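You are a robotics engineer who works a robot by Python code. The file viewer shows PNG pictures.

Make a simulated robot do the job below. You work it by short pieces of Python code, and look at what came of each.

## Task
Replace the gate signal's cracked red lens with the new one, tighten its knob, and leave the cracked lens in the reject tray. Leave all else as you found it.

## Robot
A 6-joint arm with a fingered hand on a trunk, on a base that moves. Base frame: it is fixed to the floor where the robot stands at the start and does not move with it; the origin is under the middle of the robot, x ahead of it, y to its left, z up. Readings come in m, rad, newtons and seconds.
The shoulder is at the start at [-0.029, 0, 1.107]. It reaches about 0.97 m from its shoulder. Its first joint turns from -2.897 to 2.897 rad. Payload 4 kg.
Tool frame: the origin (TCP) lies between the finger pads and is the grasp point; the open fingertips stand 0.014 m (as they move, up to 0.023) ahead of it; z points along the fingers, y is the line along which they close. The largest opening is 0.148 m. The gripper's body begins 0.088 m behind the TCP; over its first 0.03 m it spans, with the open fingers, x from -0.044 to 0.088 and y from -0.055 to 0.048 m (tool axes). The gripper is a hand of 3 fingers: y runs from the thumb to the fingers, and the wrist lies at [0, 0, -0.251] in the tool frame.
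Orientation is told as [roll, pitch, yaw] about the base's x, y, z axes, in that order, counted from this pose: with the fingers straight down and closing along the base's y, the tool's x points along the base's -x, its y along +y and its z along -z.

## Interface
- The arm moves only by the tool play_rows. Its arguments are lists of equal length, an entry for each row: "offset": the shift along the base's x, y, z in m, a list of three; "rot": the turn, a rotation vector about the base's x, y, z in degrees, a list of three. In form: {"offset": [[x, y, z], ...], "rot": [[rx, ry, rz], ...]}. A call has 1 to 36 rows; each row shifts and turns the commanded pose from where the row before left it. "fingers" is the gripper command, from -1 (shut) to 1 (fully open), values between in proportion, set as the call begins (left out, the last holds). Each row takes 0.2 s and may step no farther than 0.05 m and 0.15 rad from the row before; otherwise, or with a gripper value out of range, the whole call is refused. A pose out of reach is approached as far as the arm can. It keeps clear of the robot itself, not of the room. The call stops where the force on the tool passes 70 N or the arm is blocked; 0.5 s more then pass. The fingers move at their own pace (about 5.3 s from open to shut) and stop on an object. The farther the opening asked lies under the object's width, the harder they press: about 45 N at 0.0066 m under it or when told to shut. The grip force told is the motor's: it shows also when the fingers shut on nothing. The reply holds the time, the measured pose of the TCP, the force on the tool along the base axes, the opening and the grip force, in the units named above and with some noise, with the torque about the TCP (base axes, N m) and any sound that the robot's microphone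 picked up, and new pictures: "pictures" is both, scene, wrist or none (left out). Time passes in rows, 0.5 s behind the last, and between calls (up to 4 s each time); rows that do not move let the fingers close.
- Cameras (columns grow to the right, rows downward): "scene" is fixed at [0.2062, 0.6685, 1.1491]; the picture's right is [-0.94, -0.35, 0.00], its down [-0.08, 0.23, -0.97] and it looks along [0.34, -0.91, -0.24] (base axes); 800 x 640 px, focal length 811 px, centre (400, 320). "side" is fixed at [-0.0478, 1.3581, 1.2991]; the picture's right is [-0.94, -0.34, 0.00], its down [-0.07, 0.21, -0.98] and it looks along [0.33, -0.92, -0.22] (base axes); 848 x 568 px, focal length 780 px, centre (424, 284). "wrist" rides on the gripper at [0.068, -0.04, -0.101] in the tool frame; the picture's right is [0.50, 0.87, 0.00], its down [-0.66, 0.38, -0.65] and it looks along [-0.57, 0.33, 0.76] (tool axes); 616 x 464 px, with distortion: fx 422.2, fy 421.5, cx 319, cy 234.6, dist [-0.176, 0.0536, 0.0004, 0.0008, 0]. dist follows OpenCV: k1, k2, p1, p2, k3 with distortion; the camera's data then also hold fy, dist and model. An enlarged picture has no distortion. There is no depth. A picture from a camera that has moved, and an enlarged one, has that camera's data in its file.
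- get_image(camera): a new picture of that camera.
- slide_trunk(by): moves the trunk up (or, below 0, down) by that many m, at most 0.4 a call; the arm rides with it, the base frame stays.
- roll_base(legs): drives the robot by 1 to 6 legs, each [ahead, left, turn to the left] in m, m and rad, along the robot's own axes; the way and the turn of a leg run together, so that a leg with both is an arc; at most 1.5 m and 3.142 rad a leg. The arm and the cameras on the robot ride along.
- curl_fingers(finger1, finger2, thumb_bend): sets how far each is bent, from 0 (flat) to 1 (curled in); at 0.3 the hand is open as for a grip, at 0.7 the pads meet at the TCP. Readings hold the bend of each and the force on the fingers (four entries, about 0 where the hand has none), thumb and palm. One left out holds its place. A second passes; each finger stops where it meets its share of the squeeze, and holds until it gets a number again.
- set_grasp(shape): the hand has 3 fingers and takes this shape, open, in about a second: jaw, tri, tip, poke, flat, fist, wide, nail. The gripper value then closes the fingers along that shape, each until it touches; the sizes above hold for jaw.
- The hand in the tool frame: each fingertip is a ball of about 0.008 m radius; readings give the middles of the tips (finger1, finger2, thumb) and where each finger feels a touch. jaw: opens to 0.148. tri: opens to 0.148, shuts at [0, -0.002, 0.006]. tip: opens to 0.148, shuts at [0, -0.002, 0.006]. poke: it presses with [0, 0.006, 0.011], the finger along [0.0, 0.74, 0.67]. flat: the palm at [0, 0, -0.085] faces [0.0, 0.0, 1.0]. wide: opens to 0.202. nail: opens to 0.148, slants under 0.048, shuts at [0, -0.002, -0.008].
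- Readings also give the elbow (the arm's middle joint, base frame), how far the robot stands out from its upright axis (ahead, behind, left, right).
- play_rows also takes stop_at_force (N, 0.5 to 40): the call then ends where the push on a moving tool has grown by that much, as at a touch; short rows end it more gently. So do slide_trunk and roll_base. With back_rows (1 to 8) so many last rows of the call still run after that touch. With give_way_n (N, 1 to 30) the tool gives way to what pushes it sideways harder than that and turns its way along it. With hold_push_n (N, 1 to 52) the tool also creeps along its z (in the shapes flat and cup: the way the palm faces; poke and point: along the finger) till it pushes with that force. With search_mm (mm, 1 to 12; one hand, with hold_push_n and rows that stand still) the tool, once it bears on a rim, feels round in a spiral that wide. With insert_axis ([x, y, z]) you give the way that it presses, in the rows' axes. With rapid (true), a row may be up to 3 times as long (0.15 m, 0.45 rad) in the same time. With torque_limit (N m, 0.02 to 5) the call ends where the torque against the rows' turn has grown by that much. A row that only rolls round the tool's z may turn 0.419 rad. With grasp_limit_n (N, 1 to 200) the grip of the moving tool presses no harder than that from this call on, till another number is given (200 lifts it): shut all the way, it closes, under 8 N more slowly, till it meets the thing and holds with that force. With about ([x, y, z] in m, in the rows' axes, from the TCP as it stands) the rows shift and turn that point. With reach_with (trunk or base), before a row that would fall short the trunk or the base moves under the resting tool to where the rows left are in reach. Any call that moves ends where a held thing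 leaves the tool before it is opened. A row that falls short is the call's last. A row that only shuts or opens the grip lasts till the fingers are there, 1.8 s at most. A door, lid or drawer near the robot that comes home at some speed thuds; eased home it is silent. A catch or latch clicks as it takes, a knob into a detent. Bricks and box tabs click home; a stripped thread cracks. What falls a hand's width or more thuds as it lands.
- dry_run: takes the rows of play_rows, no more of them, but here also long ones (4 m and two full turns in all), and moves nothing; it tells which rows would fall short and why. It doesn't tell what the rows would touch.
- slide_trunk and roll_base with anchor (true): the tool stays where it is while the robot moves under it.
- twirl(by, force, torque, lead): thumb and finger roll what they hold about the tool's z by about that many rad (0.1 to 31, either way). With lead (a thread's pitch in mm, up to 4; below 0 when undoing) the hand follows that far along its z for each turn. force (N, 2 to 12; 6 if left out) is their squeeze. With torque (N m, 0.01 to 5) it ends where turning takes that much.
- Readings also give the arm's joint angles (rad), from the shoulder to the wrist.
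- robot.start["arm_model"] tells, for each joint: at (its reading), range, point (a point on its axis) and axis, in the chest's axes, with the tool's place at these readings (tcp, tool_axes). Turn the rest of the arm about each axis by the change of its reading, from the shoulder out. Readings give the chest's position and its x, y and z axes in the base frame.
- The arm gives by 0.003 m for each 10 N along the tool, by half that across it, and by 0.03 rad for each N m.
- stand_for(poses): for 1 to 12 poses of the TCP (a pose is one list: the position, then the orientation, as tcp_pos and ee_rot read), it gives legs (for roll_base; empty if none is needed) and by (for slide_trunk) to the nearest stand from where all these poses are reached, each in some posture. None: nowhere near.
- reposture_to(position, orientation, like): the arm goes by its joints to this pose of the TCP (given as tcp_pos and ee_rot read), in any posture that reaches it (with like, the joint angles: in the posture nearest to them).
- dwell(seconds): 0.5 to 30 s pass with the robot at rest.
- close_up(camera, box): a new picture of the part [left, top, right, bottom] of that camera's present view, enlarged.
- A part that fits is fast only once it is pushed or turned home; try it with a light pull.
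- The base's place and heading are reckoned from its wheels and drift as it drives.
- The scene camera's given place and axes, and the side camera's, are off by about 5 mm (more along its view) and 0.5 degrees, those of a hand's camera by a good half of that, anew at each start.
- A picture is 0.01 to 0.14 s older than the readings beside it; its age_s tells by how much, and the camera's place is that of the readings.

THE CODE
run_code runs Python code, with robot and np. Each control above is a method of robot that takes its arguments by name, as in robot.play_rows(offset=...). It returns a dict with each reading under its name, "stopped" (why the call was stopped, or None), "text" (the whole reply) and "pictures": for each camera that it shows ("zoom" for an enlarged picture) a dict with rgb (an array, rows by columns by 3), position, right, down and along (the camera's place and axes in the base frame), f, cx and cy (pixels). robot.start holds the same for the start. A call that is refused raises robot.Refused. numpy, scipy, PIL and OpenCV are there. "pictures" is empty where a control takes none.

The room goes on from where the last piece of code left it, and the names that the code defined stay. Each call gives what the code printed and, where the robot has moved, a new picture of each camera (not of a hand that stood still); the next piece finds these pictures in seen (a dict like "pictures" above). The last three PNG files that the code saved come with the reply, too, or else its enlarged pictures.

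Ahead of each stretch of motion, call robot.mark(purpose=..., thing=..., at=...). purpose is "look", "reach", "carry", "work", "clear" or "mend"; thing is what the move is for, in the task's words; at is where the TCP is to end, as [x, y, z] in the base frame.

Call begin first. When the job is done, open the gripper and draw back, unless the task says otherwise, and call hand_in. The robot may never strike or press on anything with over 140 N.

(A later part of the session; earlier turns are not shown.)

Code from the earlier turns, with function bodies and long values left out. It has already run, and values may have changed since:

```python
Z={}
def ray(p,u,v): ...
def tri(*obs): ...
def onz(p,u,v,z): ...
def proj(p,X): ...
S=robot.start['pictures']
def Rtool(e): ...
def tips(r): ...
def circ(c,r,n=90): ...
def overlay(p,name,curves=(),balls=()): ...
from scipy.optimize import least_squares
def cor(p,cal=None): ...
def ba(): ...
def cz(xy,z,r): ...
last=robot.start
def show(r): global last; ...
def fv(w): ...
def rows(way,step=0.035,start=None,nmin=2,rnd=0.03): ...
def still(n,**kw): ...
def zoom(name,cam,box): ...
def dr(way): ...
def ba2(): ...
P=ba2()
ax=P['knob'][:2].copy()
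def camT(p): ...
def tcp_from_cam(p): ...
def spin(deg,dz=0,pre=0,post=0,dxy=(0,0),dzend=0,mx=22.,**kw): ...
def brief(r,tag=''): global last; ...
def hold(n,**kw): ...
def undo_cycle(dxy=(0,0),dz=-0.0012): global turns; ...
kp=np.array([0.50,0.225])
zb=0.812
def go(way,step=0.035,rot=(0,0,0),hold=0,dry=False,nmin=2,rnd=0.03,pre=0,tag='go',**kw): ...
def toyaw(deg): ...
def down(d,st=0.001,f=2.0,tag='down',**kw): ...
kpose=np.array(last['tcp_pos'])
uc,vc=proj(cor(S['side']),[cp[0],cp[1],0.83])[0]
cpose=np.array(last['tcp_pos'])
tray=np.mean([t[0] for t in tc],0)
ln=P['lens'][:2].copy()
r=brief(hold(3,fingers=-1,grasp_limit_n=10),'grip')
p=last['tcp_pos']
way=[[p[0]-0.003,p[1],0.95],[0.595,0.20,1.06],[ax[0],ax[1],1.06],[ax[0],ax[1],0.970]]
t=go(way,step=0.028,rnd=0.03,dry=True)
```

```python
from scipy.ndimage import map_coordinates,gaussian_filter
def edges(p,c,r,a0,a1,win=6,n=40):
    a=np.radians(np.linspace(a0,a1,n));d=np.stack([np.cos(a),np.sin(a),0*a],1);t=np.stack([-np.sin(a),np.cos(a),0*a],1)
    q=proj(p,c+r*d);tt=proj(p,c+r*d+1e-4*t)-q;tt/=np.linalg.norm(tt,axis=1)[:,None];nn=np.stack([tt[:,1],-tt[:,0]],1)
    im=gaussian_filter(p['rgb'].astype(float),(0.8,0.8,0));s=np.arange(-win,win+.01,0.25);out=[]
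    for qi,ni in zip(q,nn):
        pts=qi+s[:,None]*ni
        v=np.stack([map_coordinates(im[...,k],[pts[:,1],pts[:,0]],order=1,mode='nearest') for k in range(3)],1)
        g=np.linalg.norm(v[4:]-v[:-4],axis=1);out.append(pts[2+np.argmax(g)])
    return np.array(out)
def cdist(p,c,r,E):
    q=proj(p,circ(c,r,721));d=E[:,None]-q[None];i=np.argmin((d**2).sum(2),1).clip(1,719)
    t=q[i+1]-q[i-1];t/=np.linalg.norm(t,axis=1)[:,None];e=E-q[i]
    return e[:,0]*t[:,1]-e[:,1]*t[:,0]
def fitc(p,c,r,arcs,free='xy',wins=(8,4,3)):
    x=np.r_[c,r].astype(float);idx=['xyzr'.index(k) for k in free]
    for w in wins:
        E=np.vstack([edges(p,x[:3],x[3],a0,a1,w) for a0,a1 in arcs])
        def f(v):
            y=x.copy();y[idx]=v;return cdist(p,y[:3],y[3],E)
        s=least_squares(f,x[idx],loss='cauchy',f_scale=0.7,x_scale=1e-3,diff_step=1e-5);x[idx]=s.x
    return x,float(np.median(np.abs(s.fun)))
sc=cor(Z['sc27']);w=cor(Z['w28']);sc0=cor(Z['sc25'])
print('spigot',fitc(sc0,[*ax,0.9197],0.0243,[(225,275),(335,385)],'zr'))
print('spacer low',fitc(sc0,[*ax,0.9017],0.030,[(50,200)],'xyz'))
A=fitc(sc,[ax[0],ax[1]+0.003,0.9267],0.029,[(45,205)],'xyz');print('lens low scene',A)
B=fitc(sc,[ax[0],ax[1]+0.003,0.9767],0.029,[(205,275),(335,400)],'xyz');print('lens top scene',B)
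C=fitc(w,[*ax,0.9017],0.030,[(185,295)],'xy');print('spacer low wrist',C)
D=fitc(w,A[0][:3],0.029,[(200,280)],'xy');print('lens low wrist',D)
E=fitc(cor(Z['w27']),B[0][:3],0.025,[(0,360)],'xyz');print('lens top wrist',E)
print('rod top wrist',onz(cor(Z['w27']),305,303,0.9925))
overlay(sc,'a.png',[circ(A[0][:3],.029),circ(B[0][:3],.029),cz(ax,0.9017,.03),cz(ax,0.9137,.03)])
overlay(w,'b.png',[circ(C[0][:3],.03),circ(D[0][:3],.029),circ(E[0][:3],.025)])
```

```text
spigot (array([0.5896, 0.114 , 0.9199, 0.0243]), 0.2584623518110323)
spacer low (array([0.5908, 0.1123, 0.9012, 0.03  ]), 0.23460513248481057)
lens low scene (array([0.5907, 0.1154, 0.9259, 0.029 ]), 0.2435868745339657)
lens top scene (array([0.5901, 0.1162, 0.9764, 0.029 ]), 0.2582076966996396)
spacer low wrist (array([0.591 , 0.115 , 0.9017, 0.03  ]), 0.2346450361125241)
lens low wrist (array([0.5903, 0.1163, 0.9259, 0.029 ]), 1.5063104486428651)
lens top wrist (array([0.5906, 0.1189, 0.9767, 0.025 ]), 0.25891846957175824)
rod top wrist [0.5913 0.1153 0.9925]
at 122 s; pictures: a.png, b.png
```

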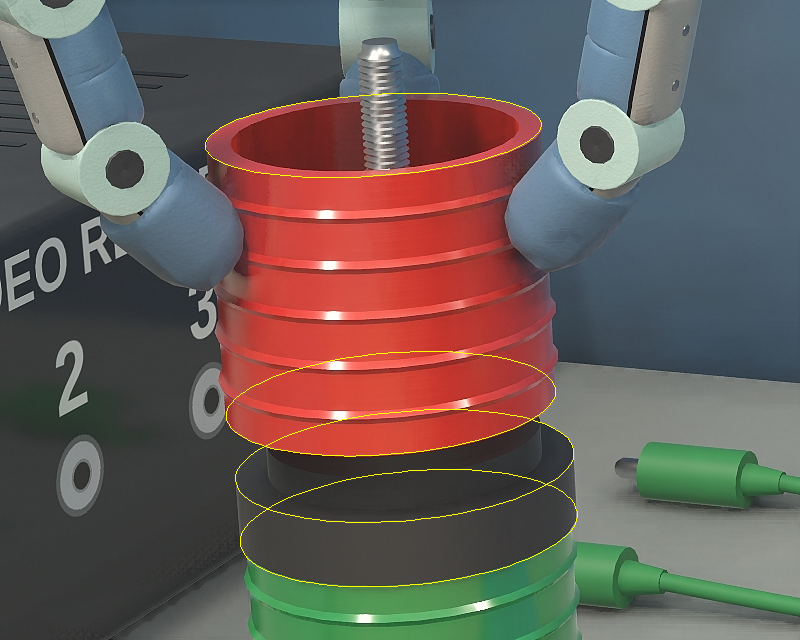

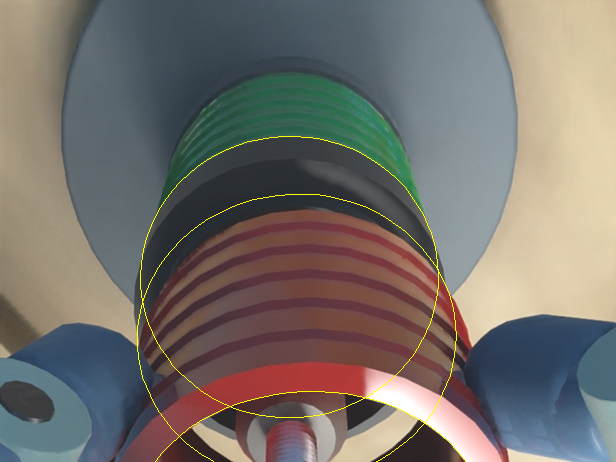

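```python
D=fitc(w,[0.5906,0.1195,0.9263],0.029,[(200,280)],'xy');print('lens low wrist',D)
d=-(0.5*(D[0][:2]+E[0][:2])-C[0][:2]);print(d)
def step(dv,n=2,tag='step',post=0,**kw):
    return brief(robot.play_rows(offset=[(np.array(dv)/n).tolist()]*n+[[0,0,0]]*post,rot=[[0,0,0]]*(n+post),**kw),tag)
step([d[0],d[1],-0.003])
zoom('sc29','scene',[120,305,290,441]);zoom('w29','wrist',[150,90,500,354]);zoom('w30','wrist',[200,0,460,196])
sc=cor(Z['sc29']);w=cor(Z['w30']);zl=last['tcp_pos'][2]-0.0446
A=fitc(sc,[*ax,zl],0.029,[(45,205)],'xyz',(12,5,3));print('lens low scene',A,(A[0][:2]-ax)@[.823,.568])
C=fitc(w,[*ax,0.9017],0.030,[(185,295)],'xy');print('spacer low wrist',C)
D=fitc(w,[*C[0][:2],A[0][2]+0.0003],0.029,[(200,280)],'xy');print('lens low wrist',D)
E=fitc(cor(Z['w29']),[*C[0][:2],A[0][2]+0.0505],0.025,[(0,360)],'xyz');print('lens top wrist',E)
```

```text
lens low wrist (array([0.5905, 0.1189, 0.9263, 0.029 ]), 0.3062184956331098)
[ 0.0004 -0.0039]
step t 122.2 [0.5913, 0.1126, 0.9665] [-0.004, 0.006, 0.527] F [1.1, 0.1, -0.7] mean None T [-0.01, 0.02, 0.04] w 0.0521 g 10.8 [10.2, 9.2, 0.0, 0.1, 9.7, 0.0] j7 -1.897 {}
lens low scene (array([0.5918, 0.1107, 0.9222, 0.029 ]), 0.24354138433559605) -2.409620320215737e-05
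spacer low wrist (array([0.5903, 0.1145, 0.9017, 0.03  ]), 0.25407914594979364)
lens low wrist (array([0.5906, 0.1146, 0.9225, 0.029 ]), 0.2304038447282738)
lens top wrist (array([0.5905, 0.1145, 0.9732, 0.025 ]), 0.2544520330689326)
at 122 s; pictures: scene, wrist, side, 140_zoom.png, 141_zoom.png, 142_zoom.png
```

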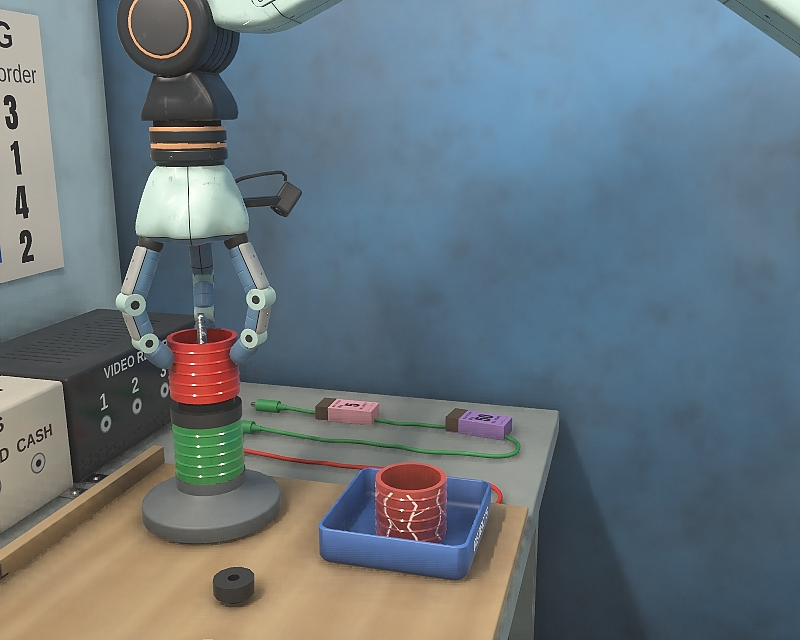

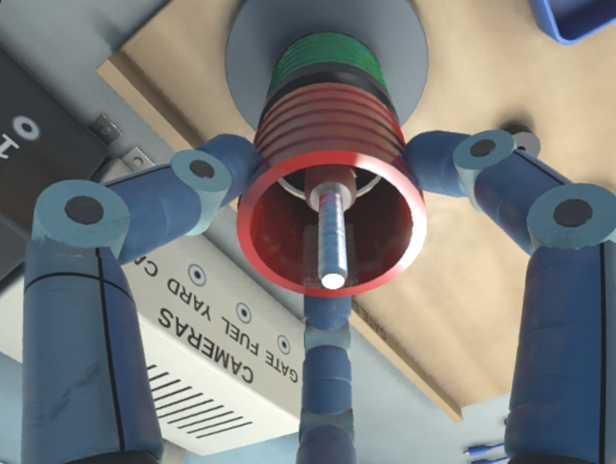

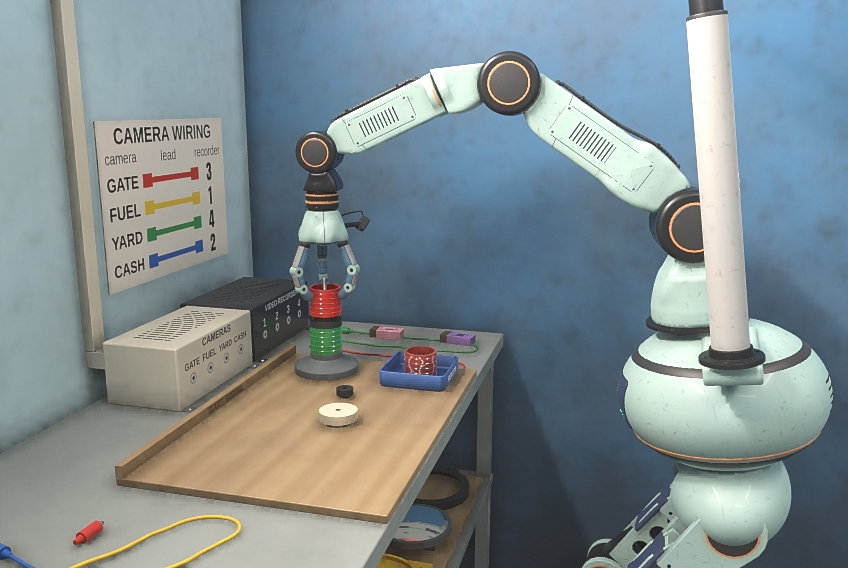

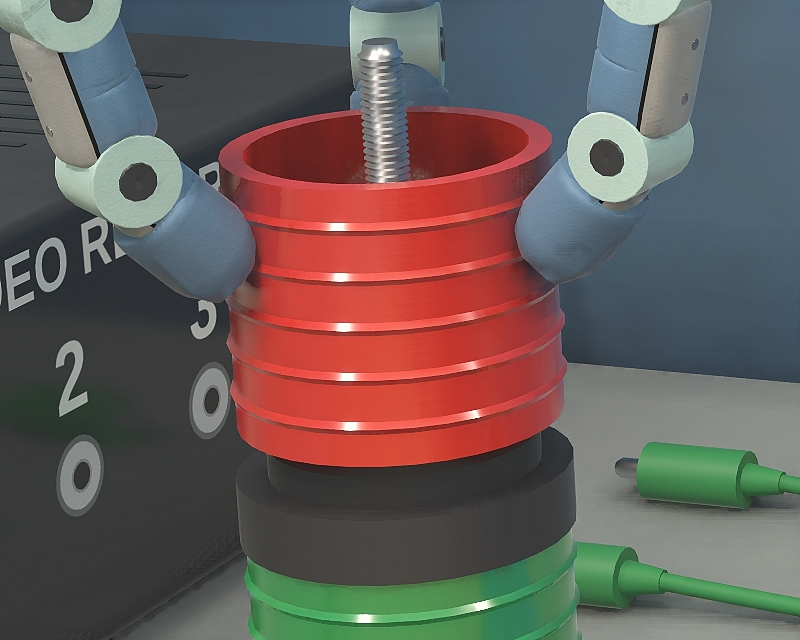

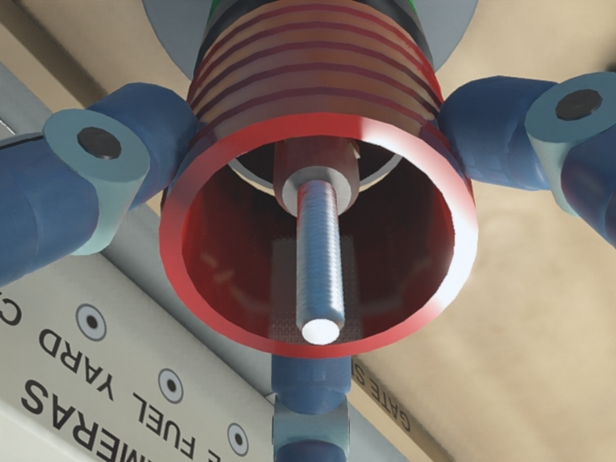

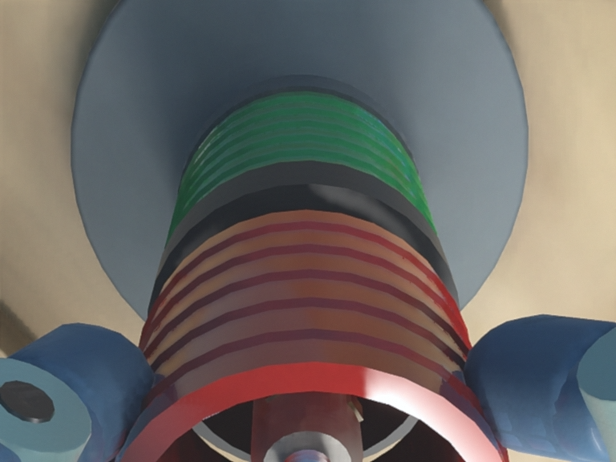

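```python
r=down(0.013,f=4)
zoom('sc31','scene',[120,305,290,441]);zoom('w31','wrist',[150,90,500,354])
```

```text
down t 125.3 [0.5903, 0.1126, 0.958] [-0.004, 0.006, 0.527] F [-0.2, 0.2, 0.6] mean None T [0.04, -0.03, -0.01] w 0.0518 g 10.2 [9.8, 8.5, 0.0, 0.0, 9.5, 0.1] j7 -1.897 {'stopped': "stopped in row 13: the force on the tool changed by as much as was asked; the commanded pose now lies on the row's line, as far along as the tool got", 'stopped in row 13': "the force on the tool changed by as much as was asked; the commanded pose now lies on the row's line, as far along as the tool got"}
at 125 s; pictures: scene, wrist, side, 145_zoom.png, 146_zoom.png
```

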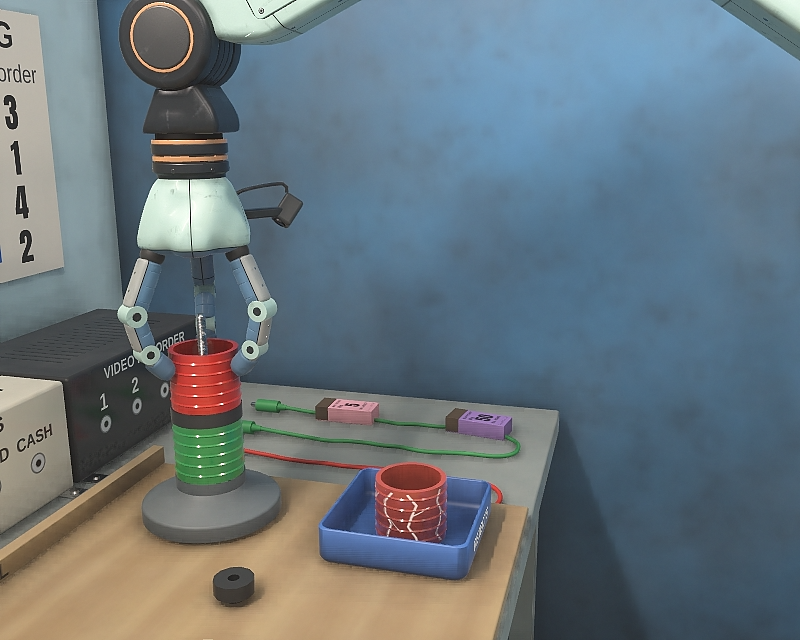

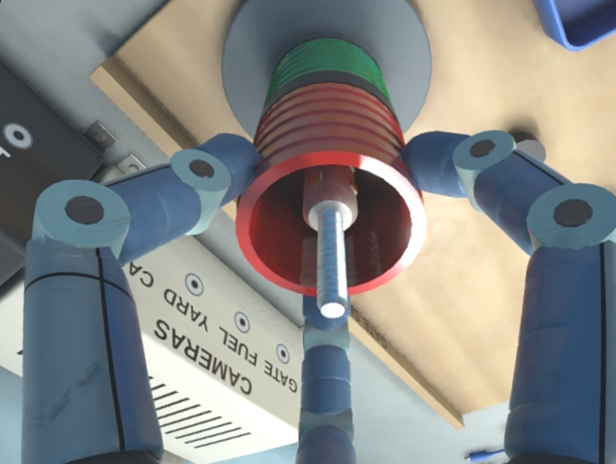

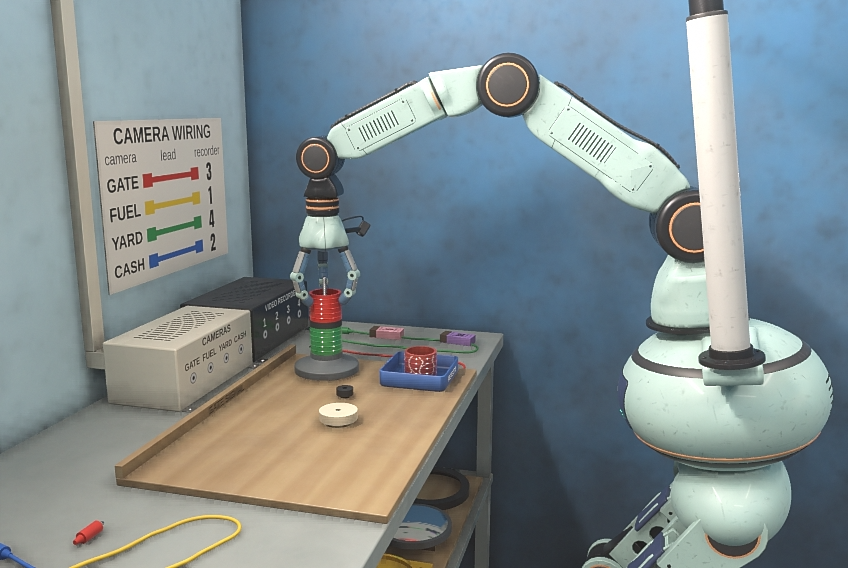

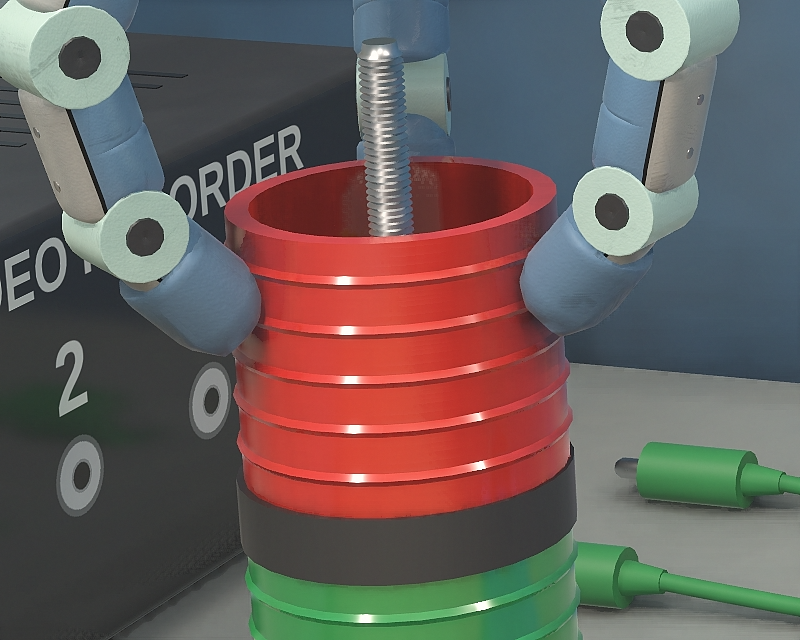

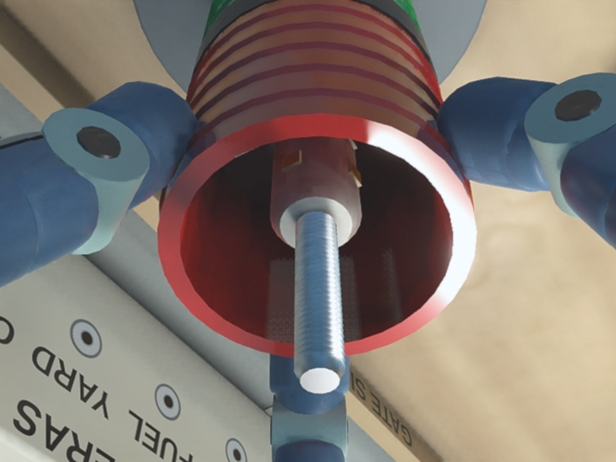

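```python
robot.mark(purpose='clear',thing='new red lens',at=list(last['tcp_pos']))
brief(hold(1,fingers=fv(0.074)),'open')
robot.mark(purpose='reach',thing='white cap',at=list(cpose))
p=last['tcp_pos']
go([[p[0],p[1],1.035],[0.535,0.205,1.035],[cpose[0],cpose[1],0.92],cpose+[0,0,0.001]],fingers=fv(0.080),step=0.032,rnd=0.05)
zoom('sd32','side',[uc-70,vc-55,uc+70,vc+39]);zoom('w32','wrist',[150,90,500,354]);zoom('sd33','side',[255,255,395,349])
```

```text
open t 126.3 [0.5903, 0.1126, 0.9577] [-0.004, 0.006, 0.527] F [-0.2, -1.1, -0.3] mean [0.01, 0.06, 0.68] T [0.01, -0.03, 0.04] w 0.0739 g 0.1 [0.0, 0.0, 0.0, 0.0, 0.0, 0.0] j7 -1.897 {}
go t 129.9 [0.4632, 0.3236, 0.8323] [-0.004, 0.006, 0.527] F [-0.6, 0.0, -0.4] mean None T [0.03, 0.01, 0.0] w 0.0792 g 0.2 [0.0, 0.0, 0.0, 0.0, 0.0, 0.1] j7 -1.435 {}
at 130 s; pictures: scene, wrist, side, 150_zoom.png, 151_zoom.png, 152_zoom.png
```

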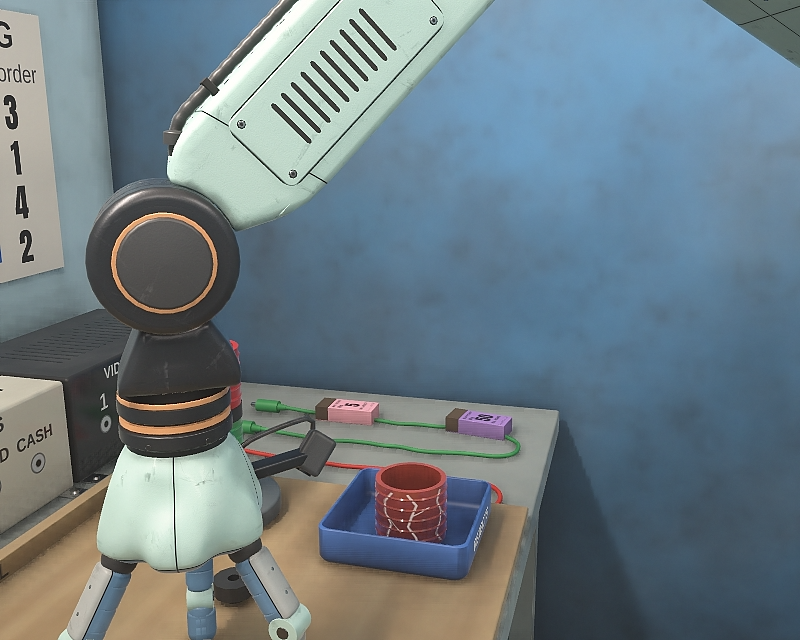

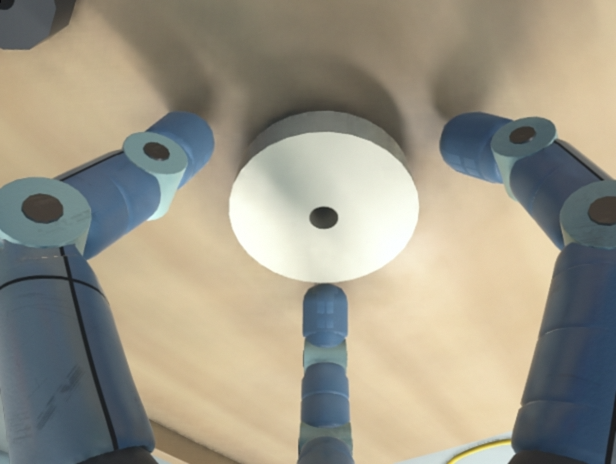

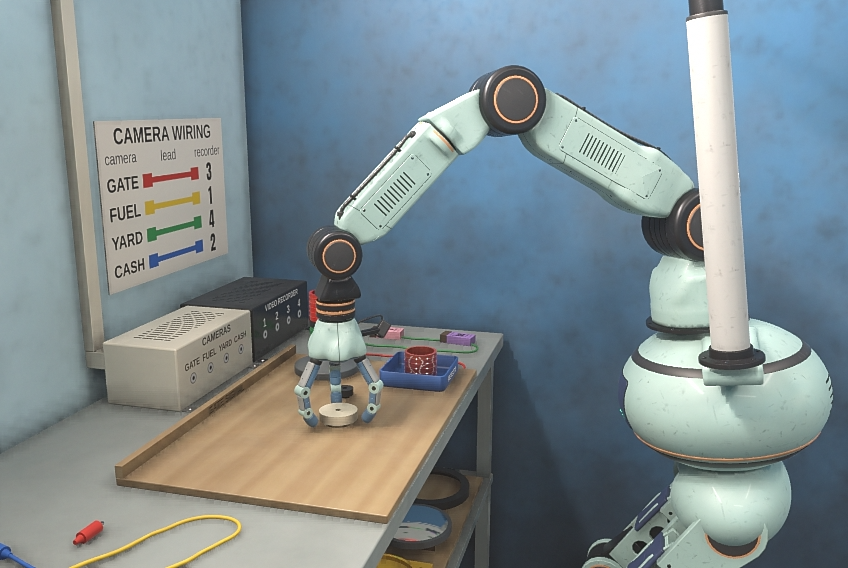

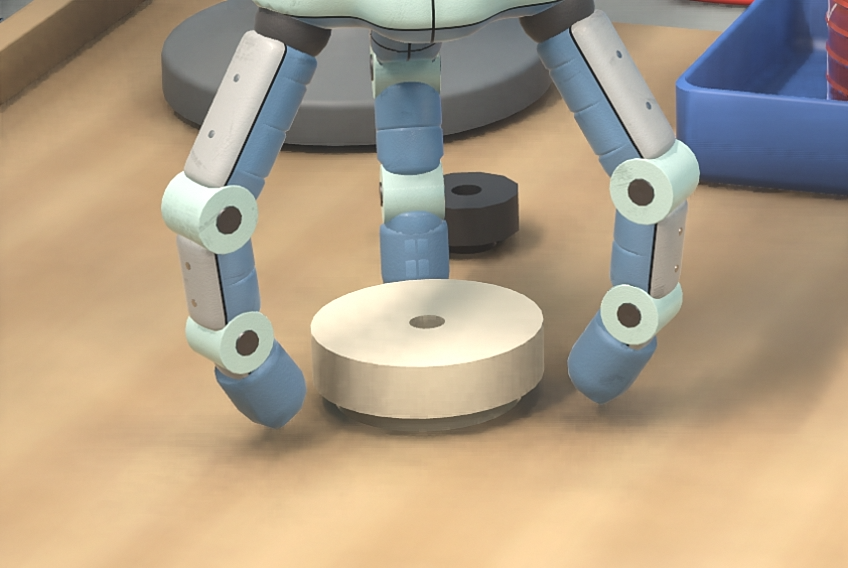

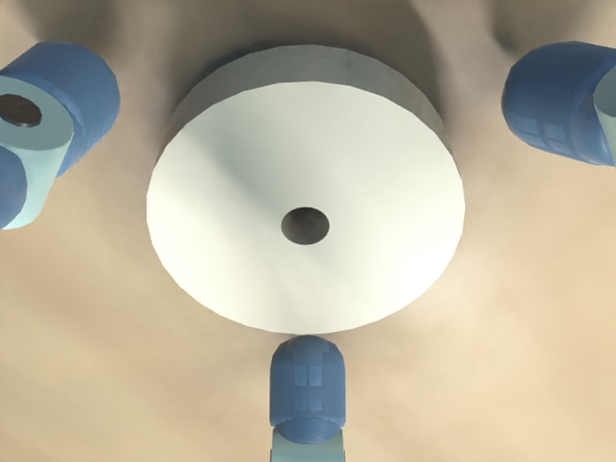

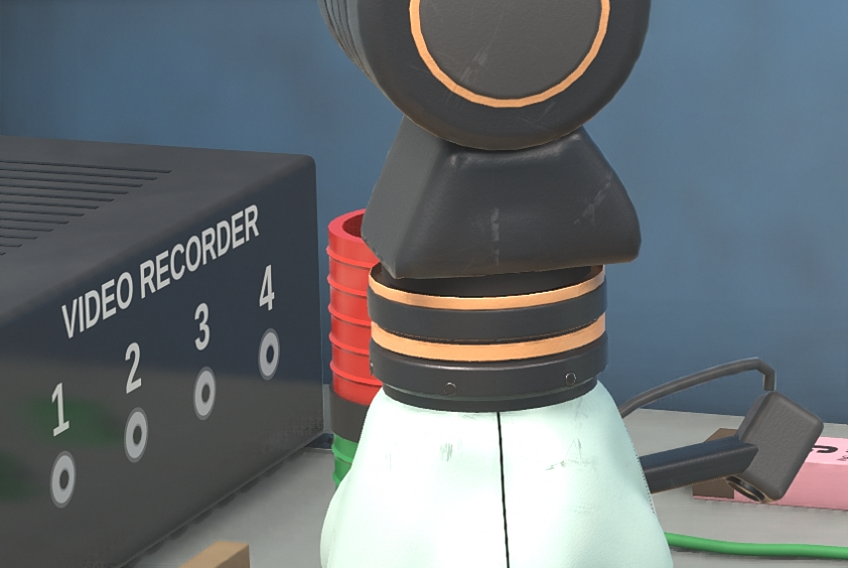

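```python
r=brief(hold(3,fingers=-1,grasp_limit_n=10),'grip');print(r.get('touch'))
robot.mark(purpose='carry',thing='white cap',at=[ax[0],ax[1],0.979])
p=last['tcp_pos']
if r['gripper_force']>7:
    go([[p[0],p[1],0.92],[0.535,0.205,1.04],[0.590,0.1135,1.04],[0.590,0.1135,1.021]],step=0.03,rnd=0.05)
def capcheck(i):
    zoom(f'sc{i}','scene',[120,240,290,376]);zoom(f'w{i}','wrist',[130,0,530,301])
    sc=cor(Z[f'sc{i}']);w=cor(Z[f'w{i}']);zt=last['tcp_pos'][2]-0.0015
    C=fitc(w,[*ax,0.9017],0.030,[(195,285)],'xy');print('spacer low wrist',C)
    L=fitc(w,[*C[0][:2],0.9637],0.025,[(185,295)],'xy',(5,3));print('lens top wrist',L)
    E=fitc(w,[*C[0][:2],zt],0.030,[(0,360)],'xyz',(14,6,3));print('cap top wrist',E)
    dw=E[0][:2]-C[0][:2];print('offset wrist',dw,'scene-lateral',dw@[.823,.568],'wrist-lateral',dw@[-.866,.5])
    A=fitc(sc,[*(ax+dw),zt-0.020],0.0243,[(40,210)],'xyz',(12,5,3));print('spigot low scene',A,(A[0][:2]-ax)@[.823,.568])
    A2=fitc(sc,[*(ax+dw),A[0][2]],0.0243,[(60,190)],'z');print(A2)
    overlay(sc,'a.png',[circ(A[0][:3],.0243),cz(ax,0.9637,.029),cz(ax+dw,A2[0][2]+.02,.03),cz(ax+dw,A2[0][2]+.02,.0046),cz(ax,0.9925,.003)])
    overlay(w,'b.png',[circ(C[0][:3],.03),circ(L[0][:3],.025),circ(E[0][:3],.03),circ(E[0][:3]-[0,0,.014],.03)])
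    return np.linalg.solve([[.823,.568],[-.866,.5]],[(A[0][:2]-ax)@[.823,.568],dw@[-.866,.5]])
d=capcheck(34);print(d)
```

```text
grip t 131.9 [0.4631, 0.3235, 0.8324] [-0.004, 0.006, 0.527] F [-0.4, 0.1, 0.1] mean [0.18, -0.13, -0.06] T [0.0, -0.01, -0.01] w 0.0545 g 9.8 [8.6, 8.7, 0.0, 0.0, 8.8, 0.0] j7 -1.435 {}
[[0.0269, 0.0163, 0.0055], [-0.0263, 0.0153, 0.0058], [-0.0002, -0.0287, 0.0049]]
go t 135.4 [0.5912, 0.1132, 1.0198] [-0.004, 0.006, 0.527] F [-0.4, 0.3, -0.6] mean None T [-0.02, -0.01, -0.03] w 0.0545 g 10.2 [8.7, 8.8, 0.0, 0.0, 8.8, 0.1] j7 -1.899 {}
spacer low wrist (array([0.5894, 0.114 , 0.9017, 0.03  ]), 0.27562496219719146)
lens top wrist (array([0.5895, 0.1136, 0.9637, 0.025 ]), 0.24042197753262506)
cap top wrist (array([0.5905, 0.1154, 1.0181, 0.03  ]), 0.25186261709120866)
offset wrist [0.0012 0.0014] scene-lateral 0.0017380820984180378 wrist-lateral -0.00033475259391064745
spigot low scene (array([0.5916, 0.1127, 0.9986, 0.0243]), 0.23955325432243568) 0.0009132842010807966
(array([0.5907, 0.1154, 0.9993, 0.0243]), 0.6250209517654252)
[0.0007 0.0006]
at 135 s; pictures: scene, wrist, side, a.png, b.png
```

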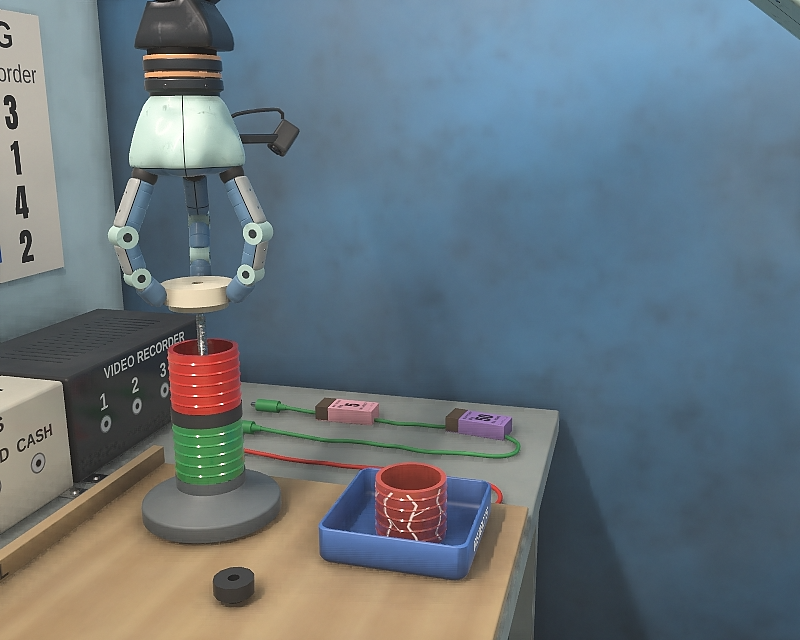

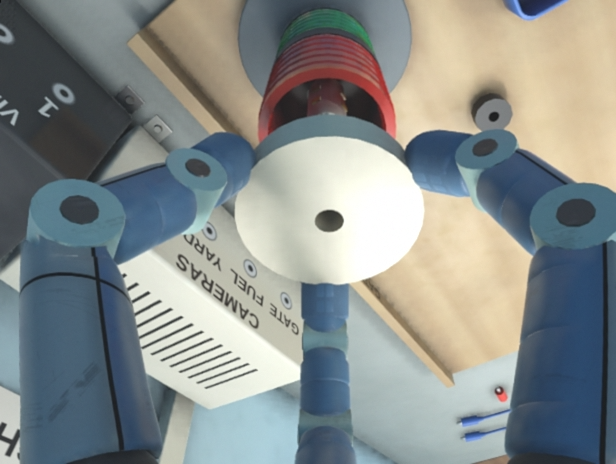

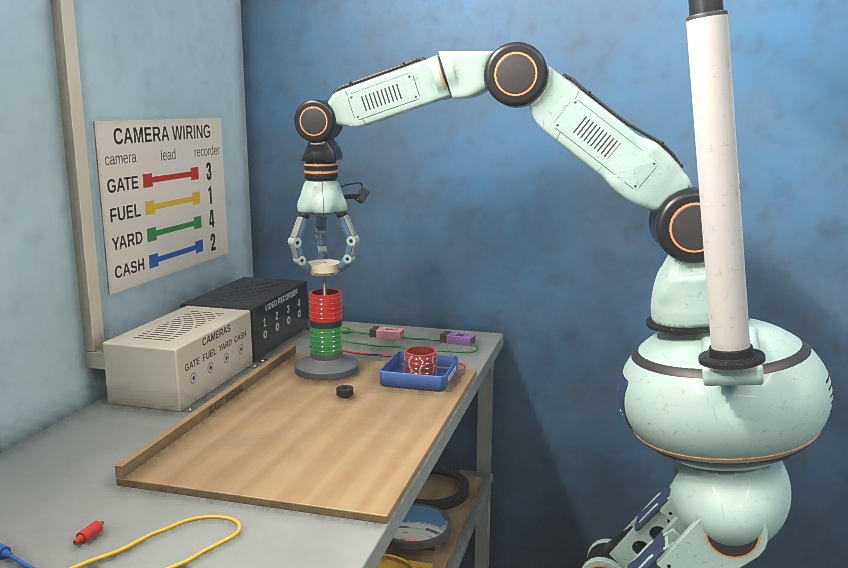

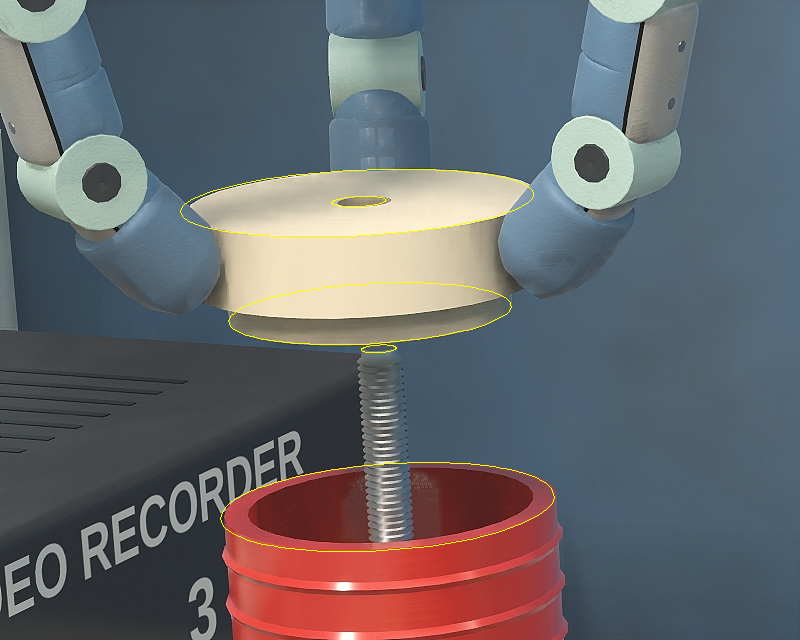

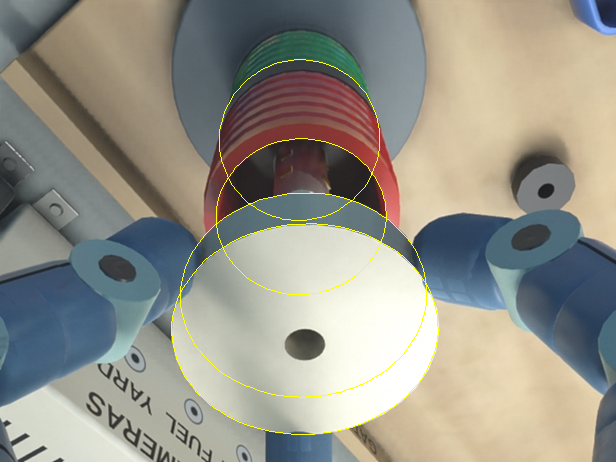

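```python
o=[[-0.00035,-0.0003,-0.002]]*2+[[0,0,-0.0012]]*6+[[0,0,-0.003]]*7+[[0,0,-0.0013]]*10
r=brief(robot.play_rows(offset=o,rot=[[0,0,0]]*len(o),stop_at_force=4),'down')
zoom('sc35','scene',[110,260,290,404]);zoom('w35','wrist',[150,90,500,354])
```

```text
down t 141.1 [0.5892, 0.1141, 0.9781] [-0.004, 0.006, 0.527] F [0.0, 0.5, 1.2] mean None T [-0.02, 0.0, 0.01] w 0.055 g 10.4 [9.6, 9.7, 0.0, 0.1, 8.8, 0.1] j7 -1.895 {'stopped': "stopped in row 25: the force on the tool changed by as much as was asked; the commanded pose now lies on the row's line, as far along as the tool got", 'stopped in row 25': "the force on the tool changed by as much as was asked; the commanded pose now lies on the row's line, as far along as the tool got"}
at 141 s; pictures: scene, wrist, side, 160_zoom.png, 161_zoom.png
```

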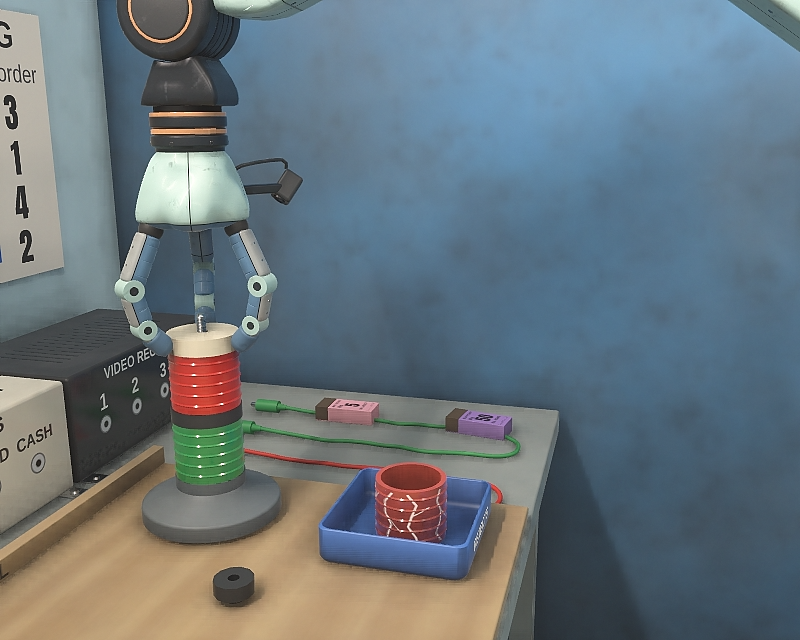

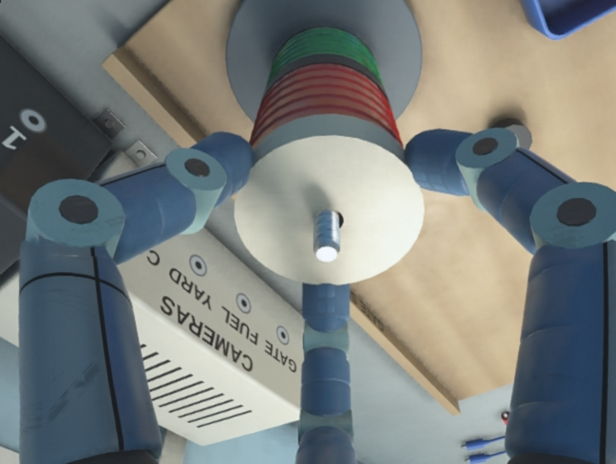

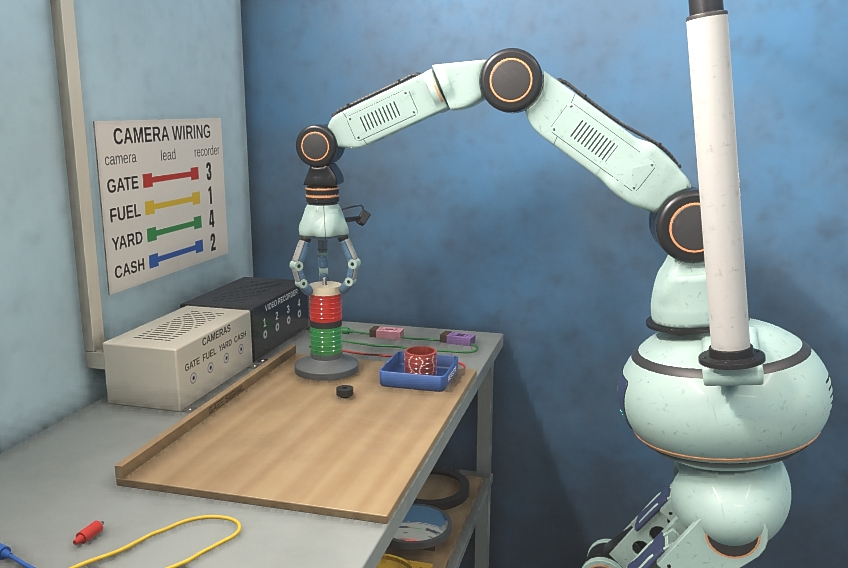

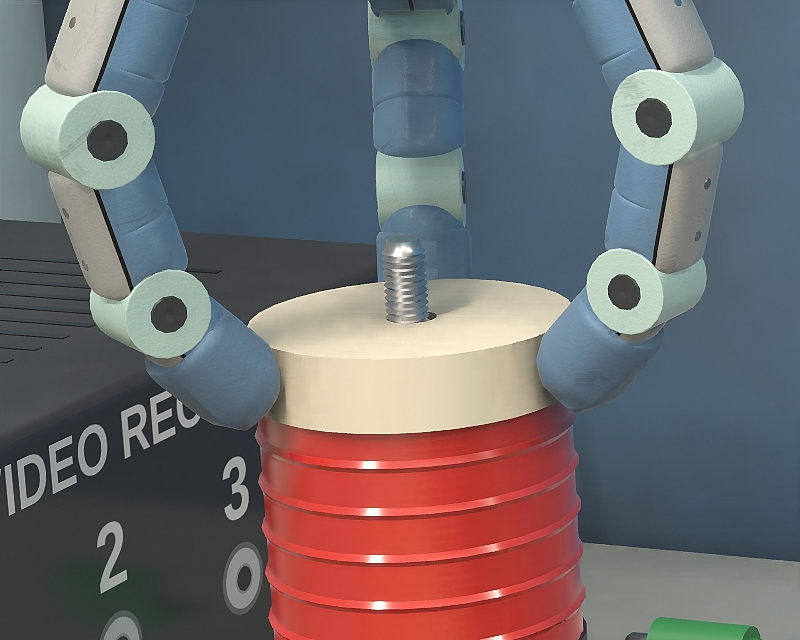

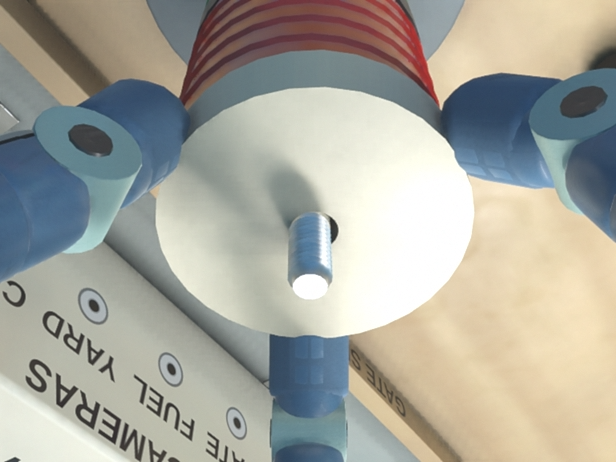

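```python
print(kpose,onz(cor(Z['sc17']),401,359,0.8275))
robot.mark(purpose='clear',thing='white cap',at=[ax[0],ax[1],1.02])
brief(hold(1,fingers=fv(0.074)),'open')
p=last['tcp_pos']
go([[p[0],p[1],1.022]],step=0.03,nmin=3)
kt=np.array([kpose[0]+0.0008,kpose[1]-0.0006,0.8305])
robot.mark(purpose='reach',thing='knob',at=list(kt))
go([[kt[0],kt[1],1.02],kt],fingers=fv(0.046),rot=toyaw(25),step=0.03,rnd=0.05)
uk,vk=proj(cor(S['scene']),[kp[0],kp[1],zb+0.015])[0]
zoom('sc36','scene',[uk-67,vk-64,uk+67,vk+44]);zoom('w36','wrist',[200,130,450,318])
```

```text
[0.4991 0.2246 0.8282] [0.5017 0.2218 0.8275]
open t 142.1 [0.5892, 0.114, 0.9777] [-0.004, 0.006, 0.527] F [-0.7, 0.0, 0.5] mean [0.17, 0.15, 0.51] T [-0.01, 0.01, -0.01] w 0.0744 g 0.1 [0.0, 0.0, 0.0, 0.1, 0.0, 0.0] j7 -1.897 {}
go t 143.4 [0.5895, 0.1131, 1.0222] [-0.004, 0.006, 0.527] F [-0.2, 0.4, 0.2] mean None T [0.04, 0.02, 0.0] w 0.0742 g 0.0 [0.1, 0.0, 0.0, 0.0, 0.0, 0.1] j7 -1.899 {}
go t 146.3 [0.4991, 0.2248, 0.8307] [-0.005, 0.009, 0.439] F [0.1, 0.4, 0.9] mean None T [-0.02, -0.03, 0.01] w 0.0451 g 0.0 [0.1, 0.1, 0.1, 0.1, 0.0, 0.0] j7 -1.539 {}
at 146 s; pictures: scene, wrist, side, 166_zoom.png, 167_zoom.png
```

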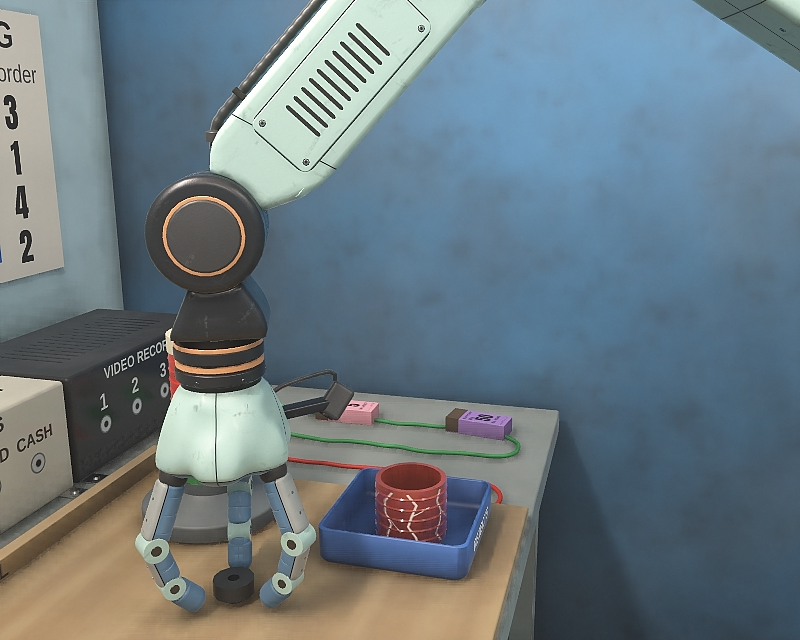

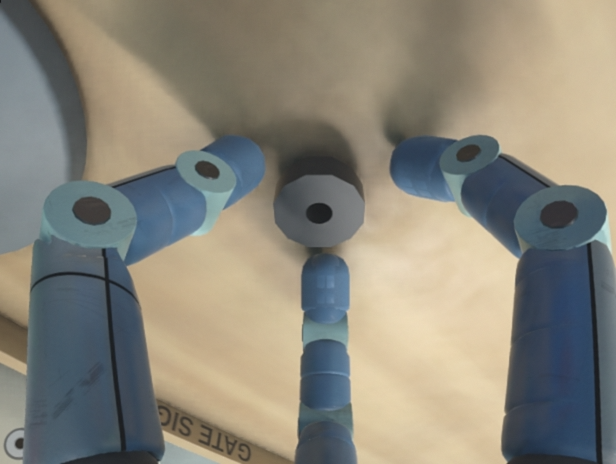

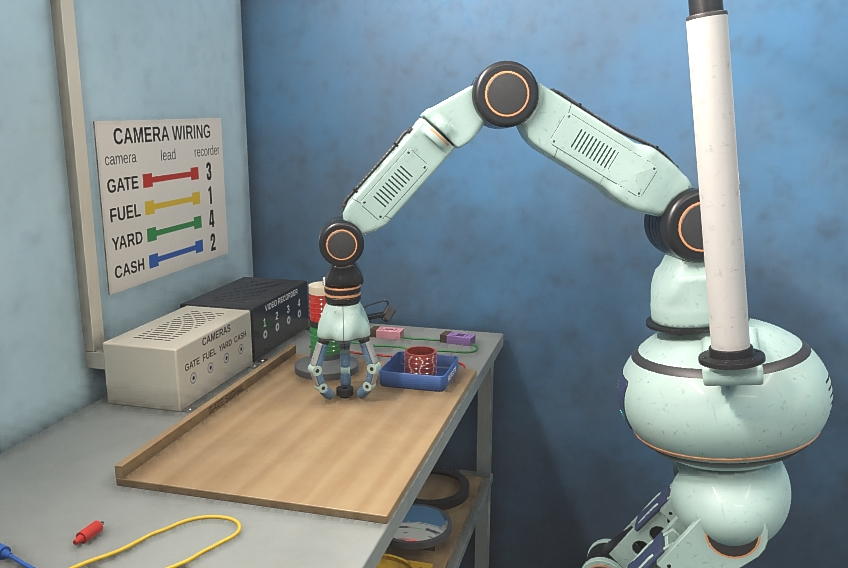

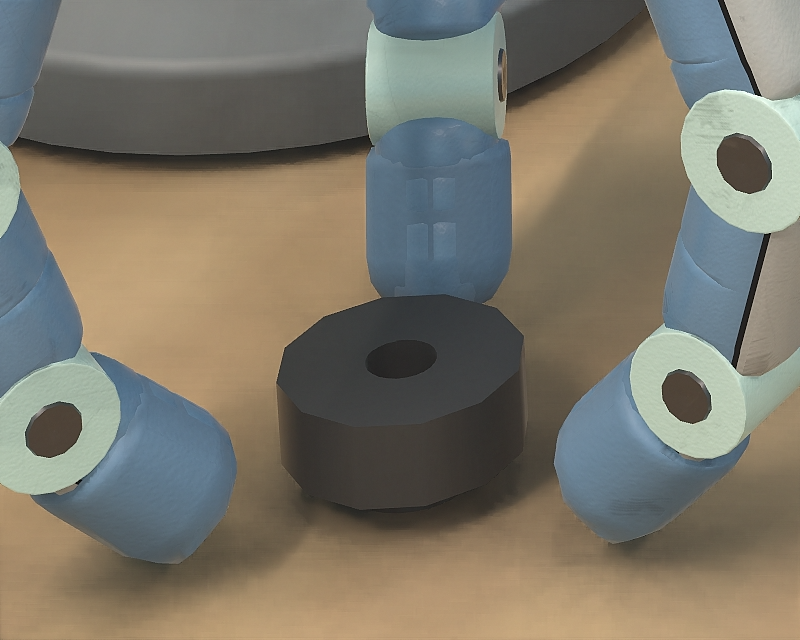

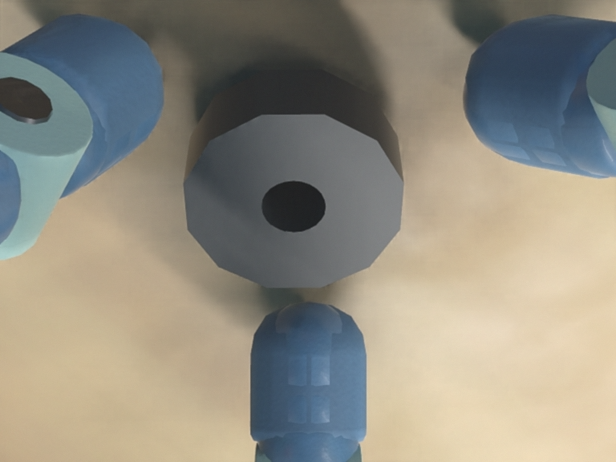

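```python
step([0.002,-0.0013,-0.0015],n=1,fingers=fv(0.037))
r=brief(hold(3,fingers=-1,grasp_limit_n=12),'grip');print(r.get('touch'))
kgrip=np.array(r['tcp_pos'])
zoom('w37','wrist',[200,130,450,318])
robot.mark(purpose='carry',thing='knob',at=[ax[0],ax[1],1.001])
p=last['tcp_pos']
if r['gripper_force']>7 and r['gripper_width']>0.019:
    go([[p[0],p[1],1.035],[0.5895,0.1135,1.035],[0.5895,0.1135,1.017]],step=0.03,rnd=0.05)
zoom('sc38','scene',[135,260,270,368]);zoom('w38','wrist',[150,0,510,271])
```

```text
step t 147.0 [0.5012, 0.2212, 0.8301] [-0.005, 0.007, 0.439] F [0.7, 0.2, -0.3] mean None T [0.02, -0.03, 0.03] w 0.0397 g 0.6 [0.0, 0.0, 0.0, 0.1, 0.1, 0.0] j7 -1.546 {}
grip t 148.5 [0.5011, 0.2212, 0.8301] [-0.005, 0.007, 0.439] F [0.0, 0.8, 1.1] mean [-0.2, -0.03, 0.45] T [-0.02, 0.01, 0.01] w 0.0258 g 12.2 [10.6, 10.6, 0.0, 0.1, 10.5, 0.0] j7 -1.546 {}
[[0.0132, 0.007, 0.0044], [-0.0124, 0.0067, 0.0052], [0.0004, -0.0146, 0.0049]]
go t 151.7 [0.5904, 0.1138, 1.0156] [-0.005, 0.007, 0.439] F [0.1, -0.1, 0.2] mean None T [0.0, 0.02, -0.01] w 0.0258 g 12.4 [10.7, 10.0, 0.0, 0.1, 11.0, 0.0] j7 -1.806 {}
at 152 s; pictures: scene, wrist, side, 171_zoom.png, 173_zoom.png, 174_zoom.png
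```

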